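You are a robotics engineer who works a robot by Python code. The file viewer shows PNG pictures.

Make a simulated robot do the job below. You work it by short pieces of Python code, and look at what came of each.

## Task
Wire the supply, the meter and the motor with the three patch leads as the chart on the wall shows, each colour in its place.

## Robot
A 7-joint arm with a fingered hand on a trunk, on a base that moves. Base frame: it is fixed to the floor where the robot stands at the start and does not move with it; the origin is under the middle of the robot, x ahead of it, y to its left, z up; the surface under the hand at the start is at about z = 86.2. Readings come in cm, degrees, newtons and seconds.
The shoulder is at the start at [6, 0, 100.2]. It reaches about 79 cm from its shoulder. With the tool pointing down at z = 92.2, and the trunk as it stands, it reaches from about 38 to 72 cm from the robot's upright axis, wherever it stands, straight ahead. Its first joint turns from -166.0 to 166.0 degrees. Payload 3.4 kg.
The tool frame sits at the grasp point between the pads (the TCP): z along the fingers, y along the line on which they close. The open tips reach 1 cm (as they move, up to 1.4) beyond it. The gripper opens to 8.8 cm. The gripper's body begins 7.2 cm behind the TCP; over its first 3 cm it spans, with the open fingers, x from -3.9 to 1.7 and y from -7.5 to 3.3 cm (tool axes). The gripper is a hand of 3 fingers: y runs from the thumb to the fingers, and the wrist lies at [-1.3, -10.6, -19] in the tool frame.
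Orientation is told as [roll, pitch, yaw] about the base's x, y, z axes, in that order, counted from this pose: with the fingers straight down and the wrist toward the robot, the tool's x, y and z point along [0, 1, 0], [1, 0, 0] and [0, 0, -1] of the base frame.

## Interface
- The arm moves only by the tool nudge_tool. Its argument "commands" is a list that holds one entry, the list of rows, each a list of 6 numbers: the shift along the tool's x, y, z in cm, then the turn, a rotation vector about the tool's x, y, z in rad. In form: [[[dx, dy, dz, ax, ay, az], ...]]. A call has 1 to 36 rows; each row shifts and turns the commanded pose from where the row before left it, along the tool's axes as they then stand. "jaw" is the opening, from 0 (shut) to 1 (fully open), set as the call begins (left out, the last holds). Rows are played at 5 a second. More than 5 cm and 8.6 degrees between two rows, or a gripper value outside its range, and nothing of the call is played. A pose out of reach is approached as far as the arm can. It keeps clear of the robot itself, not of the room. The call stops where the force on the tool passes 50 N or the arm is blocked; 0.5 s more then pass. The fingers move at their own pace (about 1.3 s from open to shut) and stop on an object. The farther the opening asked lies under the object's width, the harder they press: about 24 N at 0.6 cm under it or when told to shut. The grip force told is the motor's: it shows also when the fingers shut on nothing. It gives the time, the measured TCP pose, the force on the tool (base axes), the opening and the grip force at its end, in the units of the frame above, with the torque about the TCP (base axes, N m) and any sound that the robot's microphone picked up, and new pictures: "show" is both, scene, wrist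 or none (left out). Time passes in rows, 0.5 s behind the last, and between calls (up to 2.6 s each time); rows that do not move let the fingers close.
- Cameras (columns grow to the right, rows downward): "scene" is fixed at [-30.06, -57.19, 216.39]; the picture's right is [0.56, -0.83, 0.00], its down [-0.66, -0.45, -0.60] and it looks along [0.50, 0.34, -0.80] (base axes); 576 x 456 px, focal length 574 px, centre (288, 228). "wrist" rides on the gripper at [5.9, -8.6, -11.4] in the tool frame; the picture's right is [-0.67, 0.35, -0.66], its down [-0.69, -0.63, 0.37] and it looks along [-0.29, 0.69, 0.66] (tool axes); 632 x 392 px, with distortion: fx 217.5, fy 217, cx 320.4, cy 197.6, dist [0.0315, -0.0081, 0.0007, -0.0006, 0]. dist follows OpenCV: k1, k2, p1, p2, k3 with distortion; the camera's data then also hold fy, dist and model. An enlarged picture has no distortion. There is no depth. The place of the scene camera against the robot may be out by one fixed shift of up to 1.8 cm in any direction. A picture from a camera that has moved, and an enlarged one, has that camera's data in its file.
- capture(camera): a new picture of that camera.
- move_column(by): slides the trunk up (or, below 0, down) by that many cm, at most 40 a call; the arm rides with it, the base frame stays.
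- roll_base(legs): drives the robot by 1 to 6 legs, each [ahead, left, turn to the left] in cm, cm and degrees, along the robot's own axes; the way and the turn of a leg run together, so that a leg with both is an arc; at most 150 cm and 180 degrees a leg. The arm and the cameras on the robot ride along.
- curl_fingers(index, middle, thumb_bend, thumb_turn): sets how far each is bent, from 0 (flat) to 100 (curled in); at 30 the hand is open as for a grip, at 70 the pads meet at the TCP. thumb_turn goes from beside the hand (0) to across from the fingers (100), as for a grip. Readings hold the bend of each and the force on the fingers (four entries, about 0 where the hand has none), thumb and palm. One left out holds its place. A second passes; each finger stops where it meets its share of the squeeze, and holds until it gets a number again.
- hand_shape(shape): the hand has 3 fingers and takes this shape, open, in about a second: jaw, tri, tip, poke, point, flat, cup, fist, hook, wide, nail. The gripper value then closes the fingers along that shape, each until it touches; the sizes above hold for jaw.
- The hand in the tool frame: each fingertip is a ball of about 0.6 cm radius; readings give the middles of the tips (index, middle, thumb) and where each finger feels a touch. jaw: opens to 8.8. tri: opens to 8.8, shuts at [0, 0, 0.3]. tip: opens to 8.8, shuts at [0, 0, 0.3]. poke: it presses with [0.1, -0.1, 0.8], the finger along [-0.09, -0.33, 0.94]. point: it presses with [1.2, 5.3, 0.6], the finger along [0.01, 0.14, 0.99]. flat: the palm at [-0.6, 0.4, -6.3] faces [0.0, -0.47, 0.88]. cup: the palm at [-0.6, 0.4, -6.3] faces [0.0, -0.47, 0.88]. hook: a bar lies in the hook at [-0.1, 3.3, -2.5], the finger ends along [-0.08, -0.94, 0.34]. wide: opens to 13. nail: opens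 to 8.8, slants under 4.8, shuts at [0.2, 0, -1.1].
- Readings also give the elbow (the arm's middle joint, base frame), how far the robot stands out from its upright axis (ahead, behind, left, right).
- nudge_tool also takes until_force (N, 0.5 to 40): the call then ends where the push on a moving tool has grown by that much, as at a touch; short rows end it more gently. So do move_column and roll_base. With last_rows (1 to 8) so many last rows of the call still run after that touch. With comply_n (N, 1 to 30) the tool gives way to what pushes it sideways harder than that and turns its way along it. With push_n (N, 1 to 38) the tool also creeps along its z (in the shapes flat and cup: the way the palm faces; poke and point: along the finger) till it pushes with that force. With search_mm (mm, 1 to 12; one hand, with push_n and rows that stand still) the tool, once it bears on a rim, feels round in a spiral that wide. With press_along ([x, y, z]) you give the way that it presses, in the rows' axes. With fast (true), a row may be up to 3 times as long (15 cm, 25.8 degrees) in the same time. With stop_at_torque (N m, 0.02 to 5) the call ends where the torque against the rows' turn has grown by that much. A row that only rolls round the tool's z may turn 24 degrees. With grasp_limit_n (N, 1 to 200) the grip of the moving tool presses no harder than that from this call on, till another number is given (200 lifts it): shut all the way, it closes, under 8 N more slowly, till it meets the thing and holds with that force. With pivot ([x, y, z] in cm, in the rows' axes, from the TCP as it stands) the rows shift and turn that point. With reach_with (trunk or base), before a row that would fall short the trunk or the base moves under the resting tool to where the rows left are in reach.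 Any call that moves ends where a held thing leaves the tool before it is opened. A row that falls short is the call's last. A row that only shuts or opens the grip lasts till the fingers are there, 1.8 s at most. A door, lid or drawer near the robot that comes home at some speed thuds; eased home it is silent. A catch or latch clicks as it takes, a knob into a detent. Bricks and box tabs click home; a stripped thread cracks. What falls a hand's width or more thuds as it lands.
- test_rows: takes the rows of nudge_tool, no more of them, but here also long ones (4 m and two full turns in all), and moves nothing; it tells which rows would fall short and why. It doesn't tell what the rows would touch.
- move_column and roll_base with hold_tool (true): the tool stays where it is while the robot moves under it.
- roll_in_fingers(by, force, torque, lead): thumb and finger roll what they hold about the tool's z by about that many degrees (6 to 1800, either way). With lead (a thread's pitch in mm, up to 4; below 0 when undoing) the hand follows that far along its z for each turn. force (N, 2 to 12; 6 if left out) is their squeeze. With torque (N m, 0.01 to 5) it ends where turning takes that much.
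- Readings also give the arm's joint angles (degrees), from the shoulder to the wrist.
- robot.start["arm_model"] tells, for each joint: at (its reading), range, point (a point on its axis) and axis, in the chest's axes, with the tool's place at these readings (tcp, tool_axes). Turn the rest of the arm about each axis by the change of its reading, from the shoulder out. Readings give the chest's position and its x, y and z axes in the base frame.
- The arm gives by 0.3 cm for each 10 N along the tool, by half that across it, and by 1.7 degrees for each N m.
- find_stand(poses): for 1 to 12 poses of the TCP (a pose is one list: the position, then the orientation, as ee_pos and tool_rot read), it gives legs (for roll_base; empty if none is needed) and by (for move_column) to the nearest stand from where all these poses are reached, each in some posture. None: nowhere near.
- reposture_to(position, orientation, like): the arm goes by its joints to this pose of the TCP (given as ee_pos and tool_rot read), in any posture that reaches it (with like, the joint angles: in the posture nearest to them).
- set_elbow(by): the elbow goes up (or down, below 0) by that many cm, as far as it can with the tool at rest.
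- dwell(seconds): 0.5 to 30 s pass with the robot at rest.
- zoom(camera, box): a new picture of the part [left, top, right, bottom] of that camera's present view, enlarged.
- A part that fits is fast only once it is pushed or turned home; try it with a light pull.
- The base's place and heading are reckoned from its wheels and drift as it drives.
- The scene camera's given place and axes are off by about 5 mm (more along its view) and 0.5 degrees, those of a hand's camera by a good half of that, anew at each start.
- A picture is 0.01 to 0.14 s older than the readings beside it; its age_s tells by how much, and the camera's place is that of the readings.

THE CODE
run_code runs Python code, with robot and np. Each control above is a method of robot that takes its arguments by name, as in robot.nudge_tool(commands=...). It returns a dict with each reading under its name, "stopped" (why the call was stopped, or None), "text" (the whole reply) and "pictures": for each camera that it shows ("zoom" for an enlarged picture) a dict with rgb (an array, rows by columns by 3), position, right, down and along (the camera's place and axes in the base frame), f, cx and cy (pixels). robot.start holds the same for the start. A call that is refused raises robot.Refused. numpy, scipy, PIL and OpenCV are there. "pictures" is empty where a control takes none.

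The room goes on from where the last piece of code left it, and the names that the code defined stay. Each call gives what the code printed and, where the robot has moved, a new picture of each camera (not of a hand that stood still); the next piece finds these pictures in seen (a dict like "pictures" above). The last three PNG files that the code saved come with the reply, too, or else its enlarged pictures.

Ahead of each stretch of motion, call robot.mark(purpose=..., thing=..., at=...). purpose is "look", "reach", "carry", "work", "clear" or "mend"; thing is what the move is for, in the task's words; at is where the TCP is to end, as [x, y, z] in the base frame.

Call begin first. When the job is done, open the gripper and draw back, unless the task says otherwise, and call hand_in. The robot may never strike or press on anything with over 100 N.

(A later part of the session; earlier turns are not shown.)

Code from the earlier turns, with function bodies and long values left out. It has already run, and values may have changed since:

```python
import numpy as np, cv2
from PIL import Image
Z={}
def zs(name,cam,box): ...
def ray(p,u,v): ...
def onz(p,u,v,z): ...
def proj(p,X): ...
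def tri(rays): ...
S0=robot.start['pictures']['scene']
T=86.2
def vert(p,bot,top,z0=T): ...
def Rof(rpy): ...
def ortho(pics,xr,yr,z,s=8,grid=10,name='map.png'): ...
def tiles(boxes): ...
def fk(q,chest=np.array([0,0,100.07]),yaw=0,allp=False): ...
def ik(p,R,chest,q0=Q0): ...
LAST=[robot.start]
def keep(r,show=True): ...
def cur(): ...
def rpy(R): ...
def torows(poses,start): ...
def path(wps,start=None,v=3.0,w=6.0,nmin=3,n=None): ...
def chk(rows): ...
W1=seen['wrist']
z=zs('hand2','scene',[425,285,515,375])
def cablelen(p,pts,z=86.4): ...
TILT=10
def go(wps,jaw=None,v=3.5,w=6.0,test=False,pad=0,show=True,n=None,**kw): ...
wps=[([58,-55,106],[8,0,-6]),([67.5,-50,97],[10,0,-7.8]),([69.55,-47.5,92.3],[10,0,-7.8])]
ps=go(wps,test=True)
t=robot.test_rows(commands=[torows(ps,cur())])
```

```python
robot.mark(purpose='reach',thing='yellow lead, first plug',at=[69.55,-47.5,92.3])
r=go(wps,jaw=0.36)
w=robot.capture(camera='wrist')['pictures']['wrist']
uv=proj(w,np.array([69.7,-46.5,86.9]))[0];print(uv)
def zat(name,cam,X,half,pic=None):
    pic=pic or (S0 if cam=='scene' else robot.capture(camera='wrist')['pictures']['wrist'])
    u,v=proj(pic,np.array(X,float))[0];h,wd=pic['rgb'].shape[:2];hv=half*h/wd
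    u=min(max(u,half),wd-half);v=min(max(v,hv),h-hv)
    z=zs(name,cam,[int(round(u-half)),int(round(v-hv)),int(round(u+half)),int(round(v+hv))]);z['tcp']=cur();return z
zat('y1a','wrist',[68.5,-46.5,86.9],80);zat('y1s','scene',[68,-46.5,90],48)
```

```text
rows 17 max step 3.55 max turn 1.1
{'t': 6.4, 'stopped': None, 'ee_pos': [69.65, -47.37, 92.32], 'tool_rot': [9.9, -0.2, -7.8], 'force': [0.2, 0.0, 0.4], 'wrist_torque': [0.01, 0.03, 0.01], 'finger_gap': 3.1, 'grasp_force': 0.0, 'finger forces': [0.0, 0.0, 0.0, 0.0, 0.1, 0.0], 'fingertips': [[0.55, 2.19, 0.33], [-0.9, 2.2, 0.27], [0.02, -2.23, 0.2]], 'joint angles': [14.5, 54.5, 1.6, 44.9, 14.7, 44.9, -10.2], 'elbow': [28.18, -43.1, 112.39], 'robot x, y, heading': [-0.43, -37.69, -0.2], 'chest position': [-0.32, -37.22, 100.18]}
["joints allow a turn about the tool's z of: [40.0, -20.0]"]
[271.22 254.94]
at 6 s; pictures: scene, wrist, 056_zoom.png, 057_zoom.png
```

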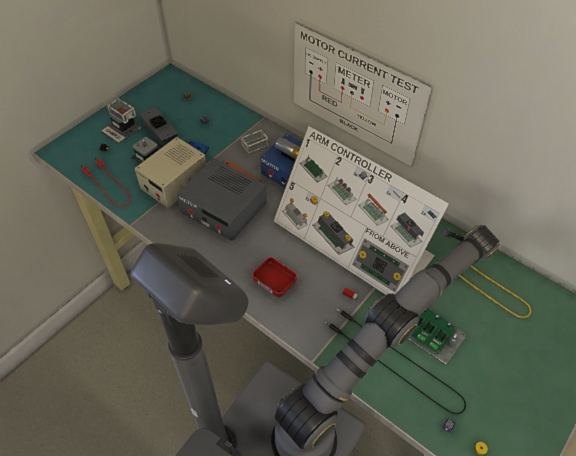

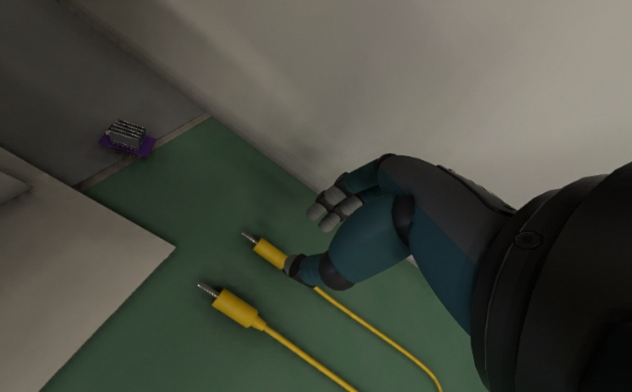

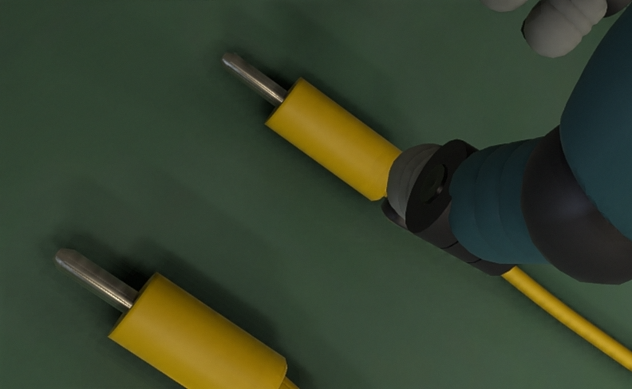

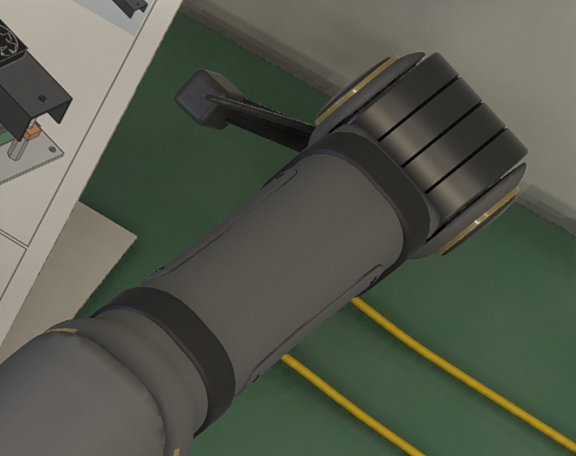

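```python
p=Z['y1a']
for uv in [(224,56),(284.5,101),(303,78),(266,124),(392,176)]: print(uv,onz(p,*uv,86.9))
for uv in [(57,253),(133,304),(158,271),(108,337),(255,372)]: print(uv,onz(p,*uv,86.9))
print(tri([ray(p,224,56),ray(Z['w_y'],242,68)]),tri([ray(p,57,253),ray(Z['w_y'],200,86)]))
pc,Rc=cur()
print('cam in tool',Rc.T@(p['position']-pc),Rc.T@p['right'],Rc.T@p['down'],Rc.T@p['along'])
zat('y1b','wrist',[65,-46,86.9],60)
```

```text
(224, 56) [ 70.29 -43.42  86.9 ]
(284.5, 101) [ 70.03 -45.01  86.9 ]
(303, 78) [ 70.71 -45.15  86.9 ]
(266, 124) [ 69.38 -44.89  86.9 ]
(392, 176) [ 69.65 -47.91  86.9 ]
(57, 253) [ 65.58 -42.67  86.9 ]
(133, 304) [ 65.32 -44.25  86.9 ]
(158, 271) [ 65.97 -44.36  86.9 ]
(108, 337) [ 64.71 -44.15  86.9 ]
(255, 372) [ 65.1 -46.8  86.9]
(array([ 70.4 , -43.44,  86.68]), [0.0, 0.0]) (array([ 65.63, -42.69,  86.68]), [0.02, 0.02])
cam in tool [  5.87  -8.52 -11.43] [-0.67  0.35 -0.66] [-0.69 -0.63  0.36] [-0.29  0.69  0.66]
at 6 s; pictures: 060_zoom.png
```

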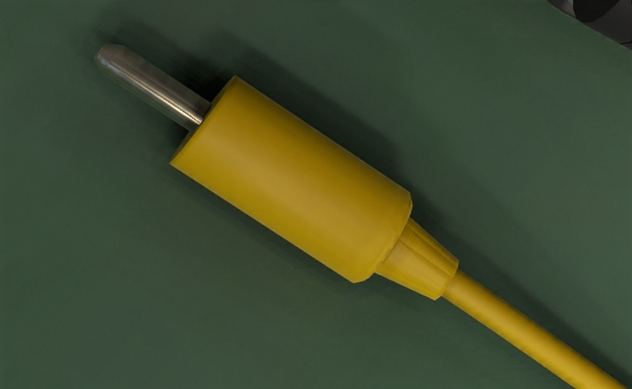

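```python
p=Z['y1b'];zc=86.8
F=onz(p,202,119,zc);B=onz(p,383.5,239,zc);tip=onz(p,98,52,zc);E=onz(p,448,281,zc)
print(F,B,tip,E,np.linalg.norm(F-B),np.linalg.norm(F-tip),np.linalg.norm(E-B))
o,d1=ray(p,234,75);o,d2=ray(p,170,163);print('dia',np.linalg.norm(d1-d2)*np.linalg.norm(F-o))
o,d1=ray(p,208,102);o,d2=ray(p,188,130);print('pin dia',np.linalg.norm(d1-d2)*np.linalg.norm(F-o))
p=Z['y1a'];F=onz(p,284.5,101,zc);tip=onz(p,224,56,zc);B=onz(p,392,176,zc)
d=tip-B;d/=np.linalg.norm(d);yaw=-np.degrees(np.arctan2(d[0],d[1]));print(F,d,yaw)
G=F-1.65*d;print(G)
```

```text
[ 65.34 -44.25  86.8 ] [ 64.88 -47.16  86.8 ] [ 65.56 -42.67  86.8 ] [ 64.72 -48.24  86.8 ] 2.9489339322876083 1.5984795122654853 1.0871863803754491
dia 1.2146676981201088
pin dia 0.384338884471696
[ 70.08 -45.03  86.8 ] [0.14 0.99 0.  ] -8.150040273620565
[ 69.84 -46.66  86.8 ]
at 6 s; pictures: none, as the robot has not moved
```

```python
Rg=Rof([TILT,0,yaw])
robot.mark(purpose='reach',thing='yellow lead, first plug',at=[float(G[0]),float(G[1]),87.2])
ps=path([([G[0],G[1],87.7],Rg)],v=1.2)+[(np.array([G[0],G[1],z]),Rg) for z in np.arange(87.6,87.05,-0.1)]
rows=torows(ps,cur());chk(rows)
r=keep(robot.nudge_tool(commands=[rows],until_force=2.5))
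zat('y1c','wrist',[69.8,-46.2,86.9],60)
```

```text
rows 12 max step 1.17 max turn 0.1
{'t': 10.5, 'stopped': "stopped in row 12: the force on the tool changed by as much as was asked; the commanded pose now lies on the row's line, as far along as the tool got", 'ee_pos': [69.73, -46.71, 87.46], 'tool_rot': [10.0, 0.0, -7.8], 'force': [0.2, -0.6, 3.1], 'wrist_torque': [-0.06, -0.06, 0.01], 'finger_gap': 3.14, 'grasp_force': 0.1, 'finger forces': [0.0, 2.4, 0.1, 0.0, 0.0, 0.0], 'fingertips': [[0.55, 2.19, 0.33], [-0.9, 2.2, 0.27], [-0.06, -2.31, 0.16]], 'joint angles': [14.4, 57.3, 2.7, 49.2, 15.4, 38.1, -11.7], 'elbow': [28.83, -43.01, 111.47], 'robot x, y, heading': [-0.43, -37.69, -0.2], 'chest position': [-0.35, -37.23, 100.19]}
['touch: [-, [-1.27, 2.06, 1.02], -]', "joints allow a turn about the tool's z of: [40.0, -30.0]", "stopped in row 12: the force on the tool changed by as much as was asked; the commanded pose now lies on the row's line, as far along as the tool got"]
at 11 s; pictures: scene, wrist, 063_zoom.png
```

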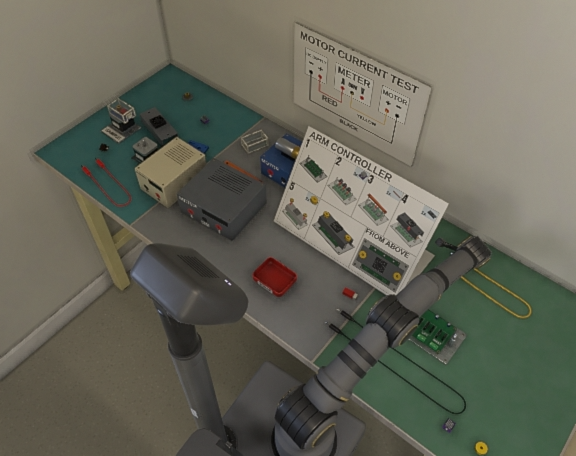

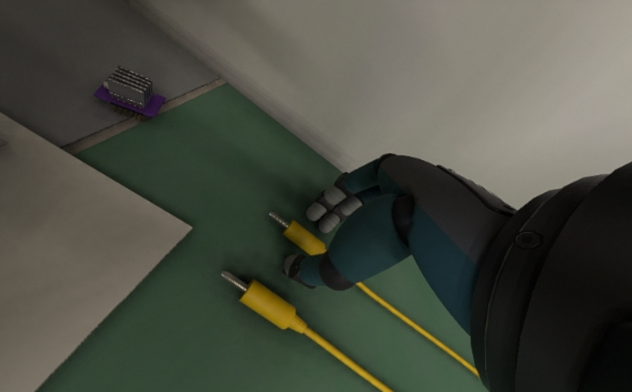

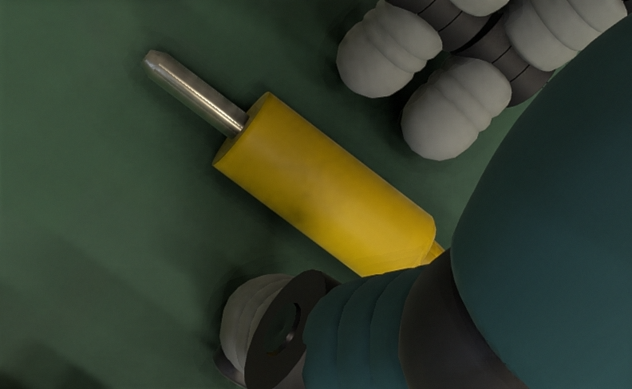

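```python
p=Z['y1c'];zc=86.83
F=onz(p,240,128,zc);tip=onz(p,148,55,zc);print(F,tip,np.linalg.norm(F-tip))
print(tri([ray(p,148,55),ray(Z['y1a'],224,56),ray(Z['w_y'],242,68)]))
pc,Rc=cur();print(Rc.T@(F-pc),Rc.T@(tip-pc))
TILT=5
G=F-1.7*d;Rg=Rof([TILT,0,yaw]);print(G)
robot.mark(purpose='reach',thing='yellow lead, first plug',at=[float(G[0]),float(G[1]),87.36])
ps=path([([G[0],G[1],87.40],Rg)],n=2)
r=keep(robot.nudge_tool(commands=[torows(ps,cur())+[[0]*6]*4],jaw=0.0))
zat('y1d','wrist',[69.9,-45.8,86.9],55)
```

```text
[ 70.17 -44.87  86.83] [ 70.45 -43.31  86.83] 1.5802741733320282
(array([ 70.52, -43.4 ,  86.58]), [0.1, 0.08, 0.02])
[1.75 0.19 0.95] [3.3  0.26 1.22]
[ 69.93 -46.55  86.83]
{'t': 12.3, 'stopped': None, 'ee_pos': [70.08, -46.59, 87.4], 'tool_rot': [5.1, 0.0, -8.2], 'force': [1.0, -0.1, 2.9], 'wrist_torque': [0.02, 0.03, -0.01], 'finger_gap': 0.68, 'grasp_force': 24.0, 'finger forces': [14.0, 9.0, 0.1, 0.0, 22.6, 0.1], 'fingertips': [[0.19, 0.79, 0.26], [-0.79, 0.82, 0.29], [0.01, -0.96, 0.12]], 'joint angles': [10.5, 57.0, -1.6, 49.2, 11.8, 37.6, -8.1], 'elbow': [29.16, -41.72, 111.47], 'robot x, y, heading': [-0.43, -37.69, -0.2], 'chest position': [-0.34, -37.21, 100.18]}
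['mean force: [1.06, -0.42, 2.42]', 'touch: [[0.31, 0.43, 0.34], [-0.84, 0.35, 0.39], [0.03, -0.69, 0.36]]', "joints allow a turn about the tool's z of: [40.0, -30.0]"]
at 12 s; pictures: scene, wrist, 067_zoom.png
```

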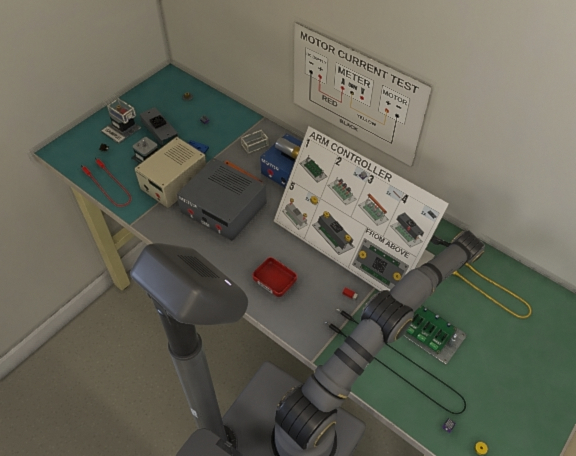

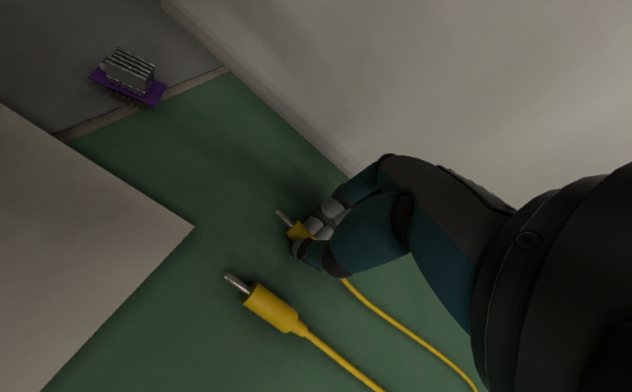

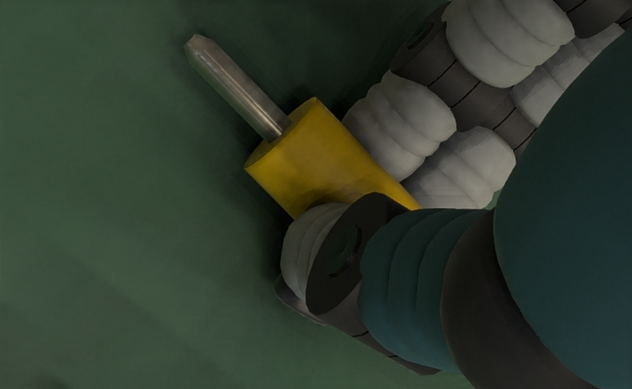

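```python
wps=[([69.8,-47.6,90.5],[5,0,-8]),([67,-52,104],[5,-12,-8]),([61.5,-53,128],[5,-52,-8]),([57,-53,139],[5,-62,-8]),([42,-50,141],[5,-50,-8])]
ps=go(wps,test=True,v=3.6)
cam=np.array([p+R@np.array([6.1,-9.1,-11.9]) for p,R in ps])
a=np.array([48.4,-38.2,86.2]);b=np.array([61.5,-40.3,113.2])
def segd(P,a,b):
    t=np.clip((P-a)@(b-a)/((b-a)@(b-a)),0,1);return np.linalg.norm(P-(a+t[:,None]*(b-a)),axis=1)
print(segd(cam,a,b).round(1))
```

```text
rows 22 max step 4.12 max turn 6.0
every row is in reach
fingertips at the last pose, as now bent (base frame): [[42.8, -49.8, 141.4], [42.7, -50.8, 141.3], [41.5, -49.7, 140.1]]
[ 5.7  4.7  3.6  3.9  5.3  7.1  9.  11.  13.2 15.3 17.4 19.4 21.4 23.8 26.7 29.5 31.6 34.1 37.3 40.8 43.3 44.6]
at 12 s; pictures: scene, wrist
```

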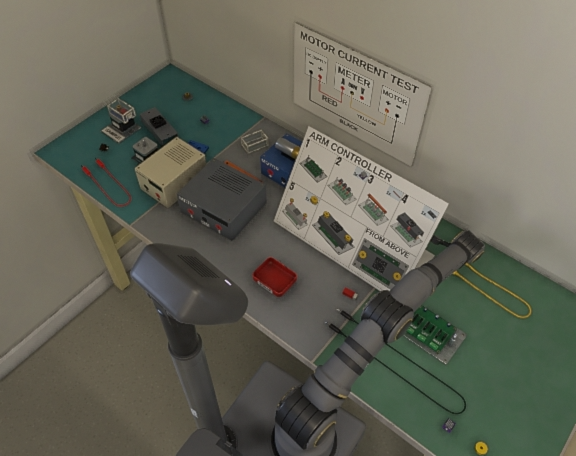

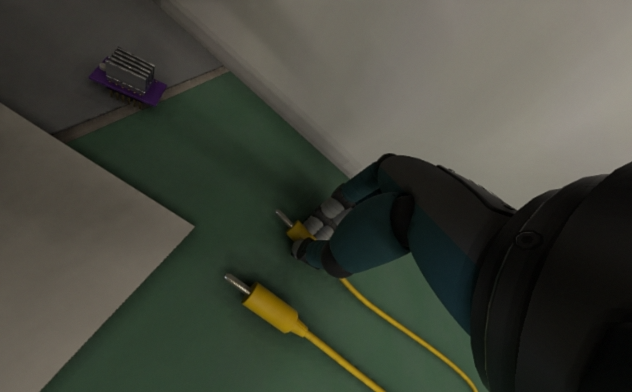

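```python
wps=[([69.8,-48.2,89.8],[5,0,-8]),([68.5,-52,95],[5,-3,-8]),([66.5,-54,106],[5,-15,-8]),([61.5,-54,128],[5,-52,-8]),([57,-53,139],[5,-62,-8]),([42,-50,141],[5,-50,-8])]
ps=path(wps,v=3.4)
print(segd(np.array([p+R@np.array([6.1,-9.1,-11.9]) for p,R in ps]),a,b).round(1)[:8])
robot.mark(purpose='carry',thing='yellow lead, first plug',at=[42,-50,141])
r=go(wps,v=3.4)
pc,Rc=cur()
zat('y1e','wrist',pc+Rc@np.array([1.8,0,0.7]),53);zat('y1es','scene',pc+Rc@np.array([0.5,0,0.7]),48)
```

```text
[ 5.8  5.2  5.4  6.   6.8  8.   9.4 11. ]
rows 23 max step 3.91 max turn 5.9
{'t': 14.3, 'stopped': 'stopped in row 8: the held thing left the tool; the commanded pose is now the measured one', 'ee_pos': [67.07, -53.54, 101.72], 'tool_rot': [5.0, -9.9, -8.2], 'force': [-0.4, 0.2, -0.5], 'wrist_torque': [0.02, 0.0, -0.04], 'finger_gap': 0.0, 'grasp_force': 12.0, 'finger forces': [0.0, 0.0, 0.0, 0.1, 0.1, 0.0], 'fingertips': [[0.48, 0.61, 0.4], [-1.04, 0.2, 0.29], [-0.07, -0.47, 0.37]], 'joint angles': [21.8, 39.7, 3.6, 55.9, 16.3, 40.0, -18.9], 'elbow': [23.67, -44.24, 117.97], 'robot x, y, heading': [-0.42, -37.69, -0.2], 'chest position': [-0.31, -37.24, 100.18]}
["joints allow a turn about the tool's z of: [60.0, -30.0]", 'heard: thud', 'stopped in row 8: the held thing left the tool; the commanded pose is now the measured one']
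at 15 s; pictures: scene, wrist, 073_zoom.png, 074_zoom.png
```

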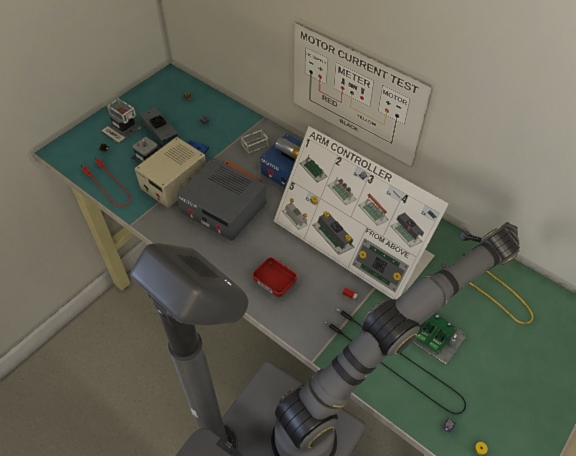

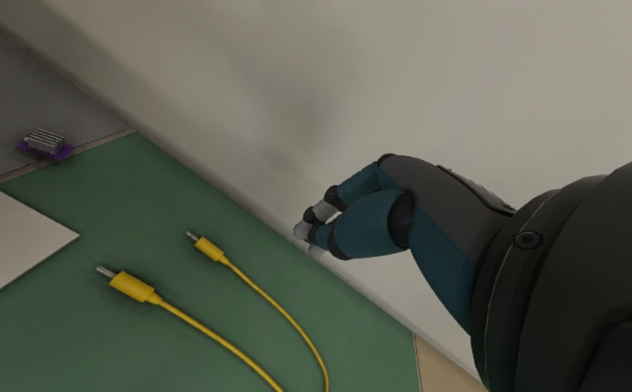

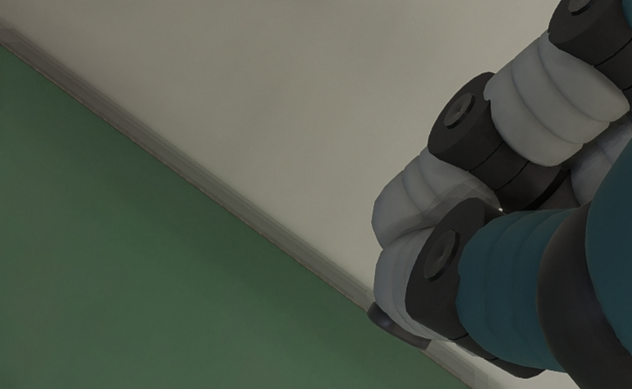

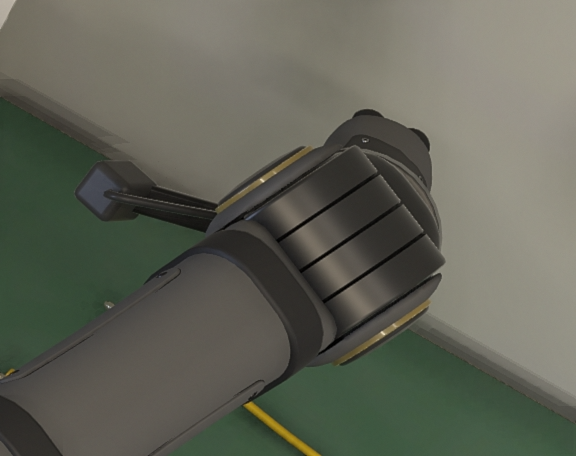

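```python
robot.mark(purpose='mend',thing='yellow lead, first plug',at=[70,-48,91])
r=keep(robot.hand_shape(shape='nail'))
print(r['text'])
w=robot.capture(camera='wrist')['pictures']['wrist']
X=onz(w,208,248,86.7);print(X,onz(w,132,285,86.7))
zat('y1f','wrist',X,53);zs('y1g','wrist',[250,130,450,330])
```

```text
{'t': 15.8, 'stopped': None, 'ee_pos': [67.05, -53.51, 101.69], 'tool_rot': [5.0, -9.9, -8.2], 'force': [0.0, -0.8, 0.0], 'wrist_torque': [-0.01, 0.02, -0.01], 'finger_gap': 7.98, 'grasp_force': 0.1, 'finger forces': [0.1, 0.0, 0.0, 0.0, 0.0, 0.0], 'fingertips': [[0.06, 4.55, 0.29], [-0.78, -0.4, -3.93], [-0.05, -4.75, 0.19]], 'joint angles': [21.7, 39.8, 3.6, 55.9, 16.3, 39.9, -18.9], 'elbow': [23.6, -44.52, 118.26], 'robot x, y, heading': [-0.43, -37.69, -0.2], 'chest position': [-0.34, -37.23, 100.18]}
t: 15.8
ee_pos: [67.05, -53.51, 101.69]
tool_rot: [5.0, -9.9, -8.2]
force: [0.0, -0.8, 0.0]
wrist_torque: [-0.01, 0.02, -0.01]
finger_gap: 7.98
grasp_force: 0.1
shape: nail
bend: [33.0, 93.0, 33.0, 99.0]
finger forces: [0.1, 0.0, 0.0, 0.0, 0.0, 0.0]
fingertips: [[0.06, 4.55, 0.29], [-0.78, -0.4, -3.93], [-0.05, -4.75, 0.19]]
joint angles: [21.7, 39.8, 3.6, 55.9, 16.3, 39.9, -18.9]
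elbow: [23.6, -44.52, 118.26]
trunk travel left (down, up): [-47.5, 11.5]
robot x, y, heading: [-0.43, -37.69, -0.2]
stands out: [72.9, 24.5, 24.3, 24.3]
chest position: [-0.34, -37.23, 100.18]
chest axes: [[1.0, -0.0021, 0.0], [0.0021, 1.0, -0.0002], [0.0, 0.0002, 1.0]]
[ 71.3  -49.29  86.7 ] [ 65.21 -45.71  86.7 ]
at 16 s; pictures: scene, wrist, 079_zoom.png, 080_zoom.png
```

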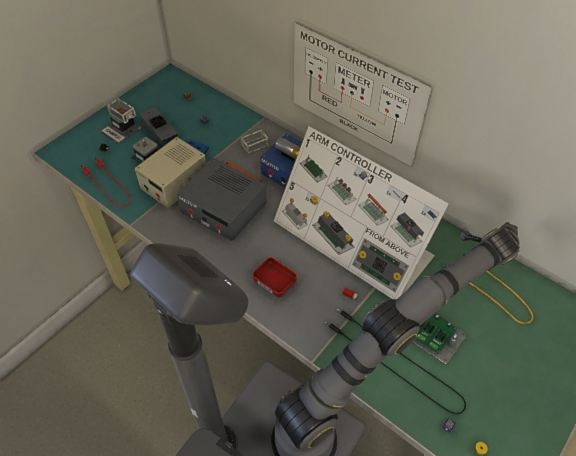

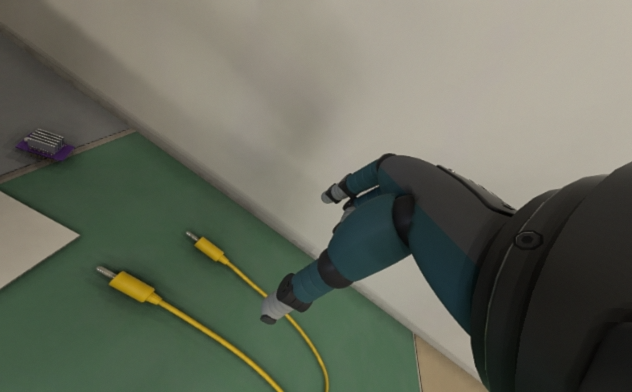

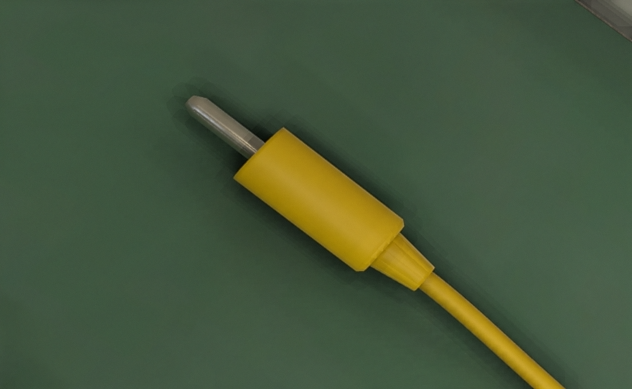

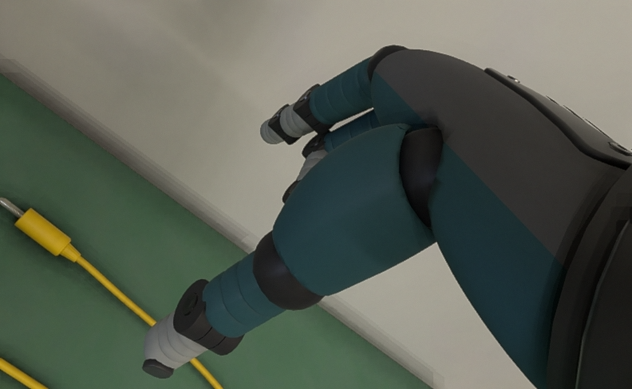

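```python
for zc in (86.62,86.83):
    p=Z['y1d'];pc,Rc=p['tcp']
    F=onz(p,281,133,zc);tip=onz(p,192,40,zc)
    f=Rc.T@(F-pc);t_=Rc.T@(tip-pc);dd=(t_-f);print(zc,'in tool',f,t_,np.linalg.norm(dd),'axis at x=0',f-dd*f[0]/dd[0])
    p=Z['y1f']
    F=onz(p,259,153,zc);tip=onz(p,189,100,zc);B=onz(p,381,247,zc);print(F,tip,B,np.linalg.norm(F-B),np.linalg.norm(F-tip))
print(tri([ray(w,97,268),ray(Z['y1b'],98,52),ray(Z['w_y'],200,86)]))
print(tri([ray(w,80,236),ray(Z['w_y'],184,52)]))
```

```text
86.62 in tool [1.41 0.27 0.91] [3.01 0.49 1.05] 1.6192793617125076 axis at x=0 [0.   0.07 0.78]
[ 71.57 -48.02  86.62] [ 71.85 -46.41  86.62] [ 71.03 -50.93  86.62] 2.960232227465725 1.6260850255160442
86.83 in tool [1.48 0.12 0.7 ] [3.05 0.35 0.84] 1.592503876203873 axis at x=0 [-0.   -0.09  0.57]
[ 71.45 -48.01  86.83] [ 71.73 -46.42  86.83] [ 70.92 -50.9   86.83] 2.9357963482295673 1.6126621538431527
(array([ 65.5 , -42.73,  86.75]), [0.13, 0.1, 0.04])
(array([ 67.18, -40.09,  86.47]), [0.05, 0.05])
at 16 s; pictures: none, as the robot has not moved
```

```python
ZC=86.78
p=Z['y1f'];F=onz(p,259,153,ZC);tip=onz(p,189,100,ZC);B=onz(p,381,247,ZC)
d=tip-B;d/=np.linalg.norm(d);yaw=-np.degrees(np.arctan2(d[0],d[1]));G=F-2.05*d;print(F,yaw,G)
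Rg=Rof([0,0,yaw])
wps=[([69.8,-52,94],[2,-3,yaw]),([G[0],G[1],88.8],Rg)]
ps=path(wps,v=2.5)
print(segd(np.array([p+R@np.array([6.1,-9.1,-11.9]) for p,R in ps]),a,b).round(1))
robot.mark(purpose='mend',thing='yellow lead, first plug',at=[float(G[0]),float(G[1]),88.8])
r=go(wps,v=2.5,jaw=0.28)
zat('y1h','wrist',G+np.array([0,0.3,1.0]),70)
```

```text
[ 71.48 -48.01  86.78] -10.210991301276442 [ 71.11 -50.03  86.78]
[7.4 6.6 5.8 5.6 6.  6.6 7.2 7.6]
rows 8 max step 2.35 max turn 2.4
{'t': 18.1, 'stopped': None, 'ee_pos': [71.1, -50.07, 88.79], 'tool_rot': [-0.1, 0.3, -10.1], 'force': [0.0, -0.3, 0.1], 'wrist_torque': [0.04, 0.02, 0.0], 'finger_gap': 2.45, 'grasp_force': 0.1, 'finger forces': [0.1, 0.0, 0.1, 0.1, 0.0, 0.1], 'fingertips': [[0.22, 1.88, -1.14], [-0.63, -0.36, -3.97], [0.11, -1.79, -1.1]], 'joint angles': [10.7, 64.3, -5.2, 33.2, 7.6, 45.9, -4.9], 'elbow': [30.24, -42.42, 108.35], 'robot x, y, heading': [-0.43, -37.69, -0.2], 'chest position': [-0.32, -37.22, 100.18]}
["joints allow a turn about the tool's z of: [30.0, -10.0]"]
at 18 s; pictures: scene, wrist, 084_zoom.png
```

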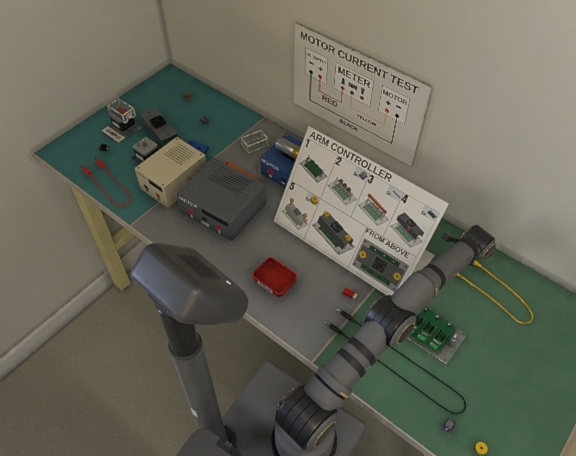

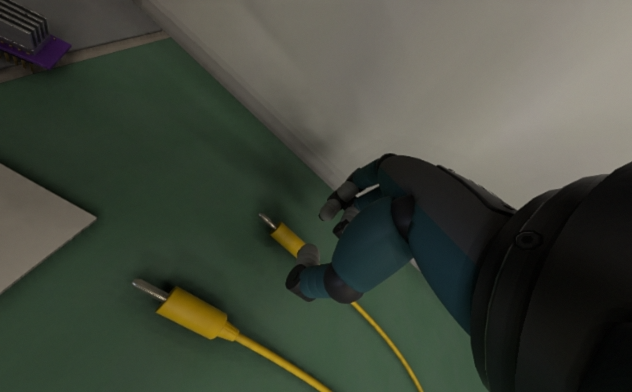

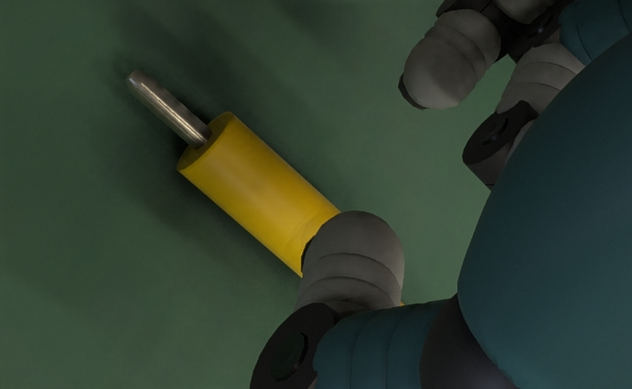

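```python
p=Z['y1h'];F=onz(p,206,143,ZC);tip=onz(p,133,75,ZC);print(F,tip)
G=F-2.15*d;print(G)
robot.mark(purpose='mend',thing='yellow lead, first plug',at=[float(G[0]),float(G[1]),85.9])
ps=path([([G[0],G[1],86.4],Rg)],v=1.2)+[(np.array([G[0],G[1],z]),Rg) for z in np.arange(86.28,85.5,-0.12)]
rows=torows(ps,cur());chk(rows)
r=keep(robot.nudge_tool(commands=[rows],until_force=3))
zat('y1i','wrist',G+np.array([0,0.5,0]),60)
if r['stopped'] and abs(r['ee_pos'][2]-85.9)<0.35:
    r=keep(robot.nudge_tool(commands=[[[0]*6]*5],jaw=0,grasp_limit_n=5,push_n=3))
    zat('y1j','wrist',G+np.array([0,0.5,0]),60)
```

```text
[ 71.42 -48.04  86.78] [ 71.74 -46.47  86.78]
[ 71.03 -50.16  86.78]
rows 11 max step 0.8 max turn 0.1
{'t': 21.2, 'stopped': None, 'ee_pos': [71.08, -50.15, 85.64], 'tool_rot': [0.1, -0.3, -10.2], 'force': [0.2, 0.5, 2.1], 'wrist_torque': [0.0, -0.03, 0.01], 'finger_gap': 2.57, 'grasp_force': 0.1, 'finger forces': [2.3, 0.0, 0.1, 0.1, 0.5, 0.0], 'fingertips': [[0.22, 1.88, -1.14], [-0.63, -0.36, -3.97], [0.12, -1.95, -1.2]], 'joint angles': [11.0, 64.9, -4.5, 38.0, 8.1, 40.1, -5.9], 'elbow': [30.13, -42.69, 108.0], 'robot x, y, heading': [-0.42, -37.69, -0.2], 'chest position': [-0.34, -37.21, 100.19]}
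['touch: [[0.48, 1.45, -0.43], -, [0.07, -1.88, -0.51]]', "joints allow a turn about the tool's z of: [30.0, -20.0]"]
at 21 s; pictures: scene, wrist, 088_zoom.png
```

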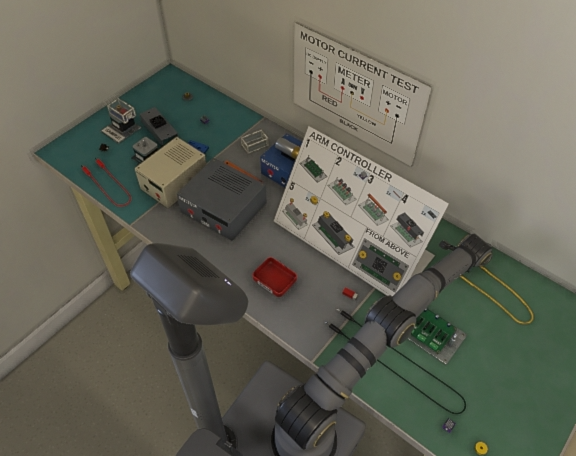

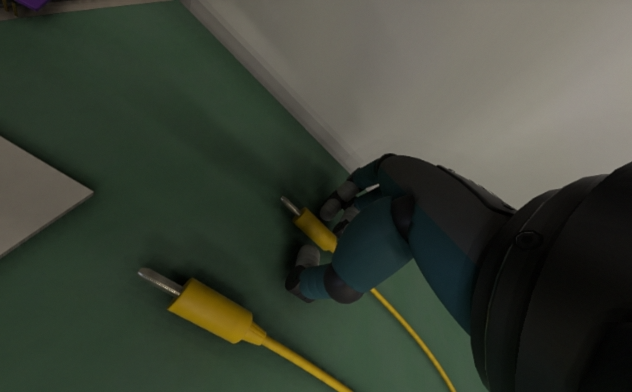

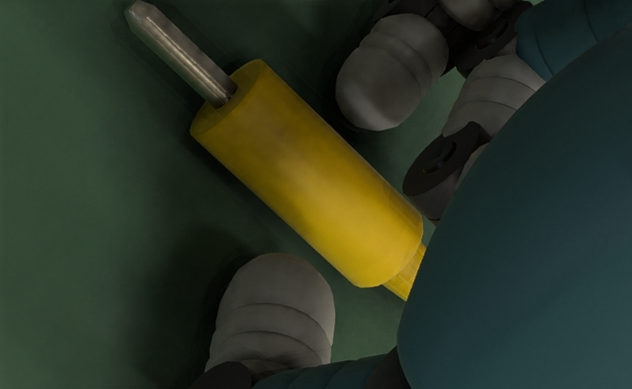

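```python
robot.mark(purpose='mend',thing='yellow lead, first plug',at=[float(G[0]),float(G[1]),85.65])
r=keep(robot.nudge_tool(commands=[[[0]*6]*5],jaw=0,grasp_limit_n=5,push_n=3))
zat('y1j','wrist',G+np.array([0,0.5,0]),60)
```

```text
{'t': 23.0, 'stopped': None, 'ee_pos': [71.09, -50.15, 85.6], 'tool_rot': [0.1, -0.2, -10.2], 'force': [0.3, 1.1, 2.5], 'wrist_torque': [0.02, -0.03, 0.03], 'finger_gap': 0.96, 'grasp_force': 4.9, 'finger forces': [5.5, 0.0, 0.1, 0.0, 3.7, 0.0], 'fingertips': [[0.2, 0.93, -1.06], [-0.72, -0.31, -4.42], [0.17, -1.23, -1.16]], 'joint angles': [11.0, 65.1, -4.5, 37.7, 8.1, 40.3, -5.8], 'elbow': [30.07, -42.57, 108.04], 'robot x, y, heading': [-0.43, -37.69, -0.2], 'chest position': [-0.35, -37.22, 100.19]}
['mean force: [0.63, -0.53, 2.69]', 'touch: [[0.43, 0.72, -0.93], -, [0.22, -0.87, -1.09]]', "joints allow a turn about the tool's z of: [30.0, -20.0]"]
at 23 s; pictures: scene, wrist, 092_zoom.png
```

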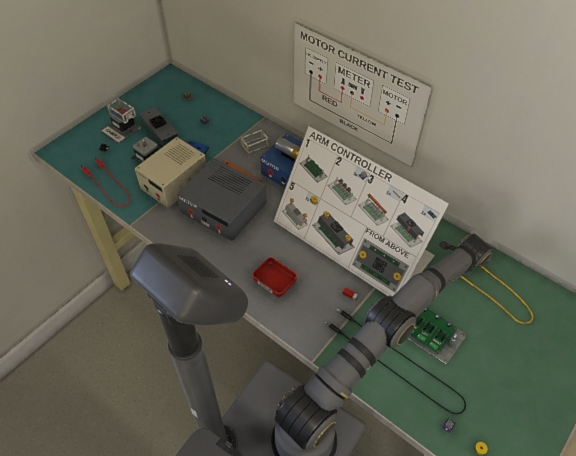

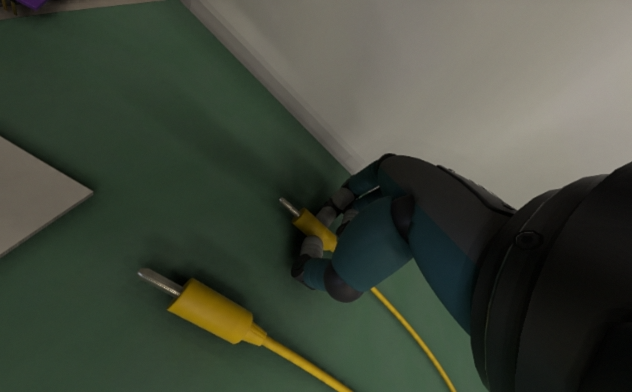

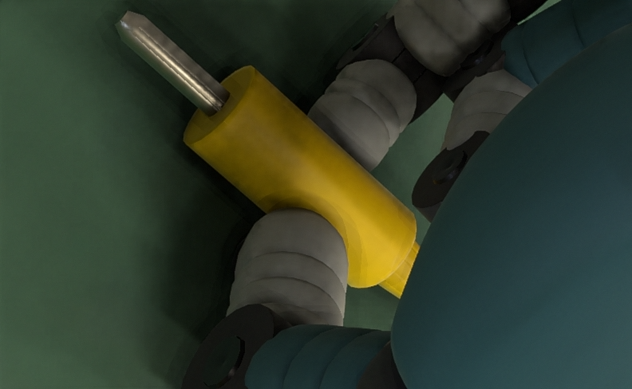

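```python
robot.mark(purpose='carry',thing='yellow lead, first plug',at=[71.1,-50.2,88.8])
r=keep(robot.nudge_tool(commands=[[[0,0,-0.8,0,0,0]]*4],grasp_limit_n=9))
PB=[254,192,364,260]
def inhand(name):
    z=zs(name,'wrist',[262,185,368,251]);z['tcp']=cur();z['r']=LAST[0];return z
inhand('y1k')
```

```text
{'t': 24.3, 'stopped': None, 'ee_pos': [71.08, -50.27, 88.75], 'tool_rot': [0.1, -0.2, -10.2], 'force': [0.8, 0.5, -0.7], 'wrist_torque': [0.0, 0.0, -0.02], 'finger_gap': 0.72, 'grasp_force': 9.0, 'finger forces': [7.6, 0.0, 0.0, 0.0, 7.6, 0.0], 'fingertips': [[0.29, 0.84, -0.94], [-0.68, -0.24, -4.93], [0.17, -1.23, -1.16]], 'joint angles': [11.0, 63.6, -4.8, 34.4, 7.8, 45.0, -5.3], 'elbow': [30.19, -42.51, 108.5], 'robot x, y, heading': [-0.43, -37.69, -0.2], 'chest position': [-0.32, -37.22, 100.18]}
['touch: [[0.36, 0.48, -0.89], -, [0.19, -0.73, -1.17]]', "joints allow a turn about the tool's z of: [30.0, -10.0]"]
at 24 s; pictures: scene, wrist, 095_zoom.png
```

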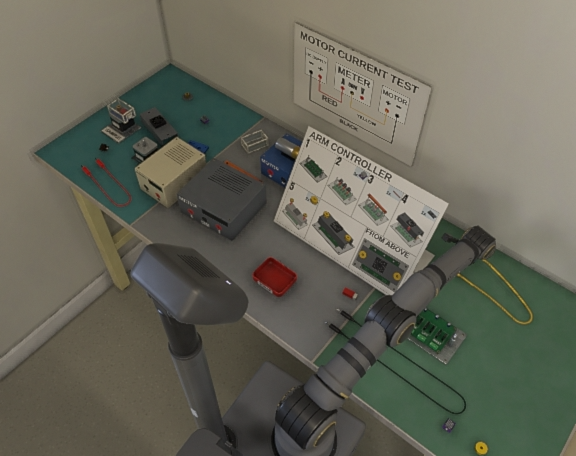

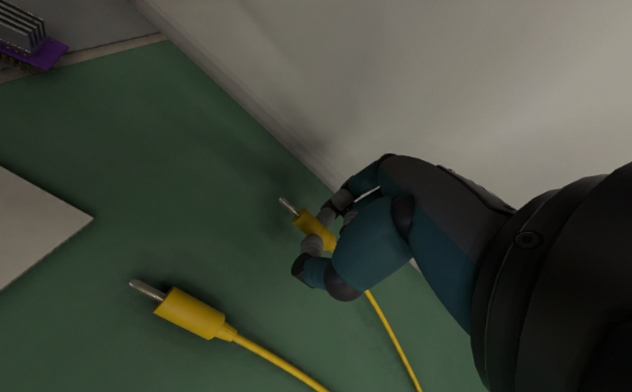

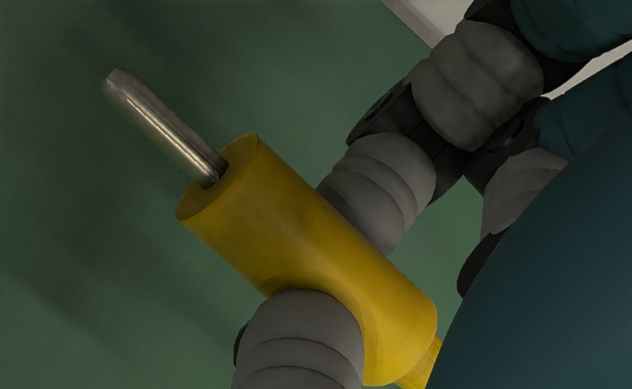

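```python
wps=[([69.5,-53,95],[0,-4,-10]),([66.5,-55,106],[0,-15,-9]),([61.5,-54.5,128],[0,-52,-8]),([57,-53,138.5],[0,-62,-8]),([42,-50,140.5],[0,-50,-8])]
ps=go(wps,v=3.2,test=True)
print(segd(np.array([p+R@np.array([6.1,-9.1,-11.9]) for p,R in ps]),a,b).round(1)[:10])
robot.mark(purpose='carry',thing='yellow lead, first plug',at=[42,-50,140.5])
r=go(wps,v=3.2)
pc,Rc=cur()
inhand('y1l');zat('y1ls','scene',pc+Rc@np.array([0.5,0,-1]),48)
```

```text
rows 24 max step 3.66 max turn 5.4
every row is in reach
fingertips at the last pose, as now bent (base frame): [[41.9, -49.6, 141.9], [38.1, -50.1, 143.6], [40.4, -49.5, 140.5]]
[ 7.2  6.6  6.   5.9  6.6  7.8  9.1 10.6 12.3 14.1]
rows 24 max step 3.66 max turn 5.4
{'t': 30.2, 'stopped': None, 'ee_pos': [42.26, -49.87, 140.65], 'tool_rot': [0.2, -49.9, -8.0], 'force': [0.5, -0.2, -0.8], 'wrist_torque': [0.02, -0.03, 0.03], 'finger_gap': 0.7, 'grasp_force': 9.3, 'finger forces': [7.5, 0.1, 0.0, 0.1, 7.6, 0.0], 'fingertips': [[0.34, 0.61, -1.13], [-0.68, -0.24, -4.93], [0.35, -1.16, -1.03]], 'joint angles': [59.9, -21.8, 13.5, 79.5, 57.6, 49.0, -41.9], 'elbow': [2.94, -31.21, 125.65], 'robot x, y, heading': [-0.43, -37.69, -0.2], 'chest position': [-0.38, -37.18, 100.07]}
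['touch: [[0.4, 0.43, -1.15], -, [0.44, -0.86, -1.1]]', "joints allow a turn about the tool's z of: [90.0, -60.0]"]
at 30 s; pictures: scene, wrist, 099_zoom.png, 100_zoom.png
```

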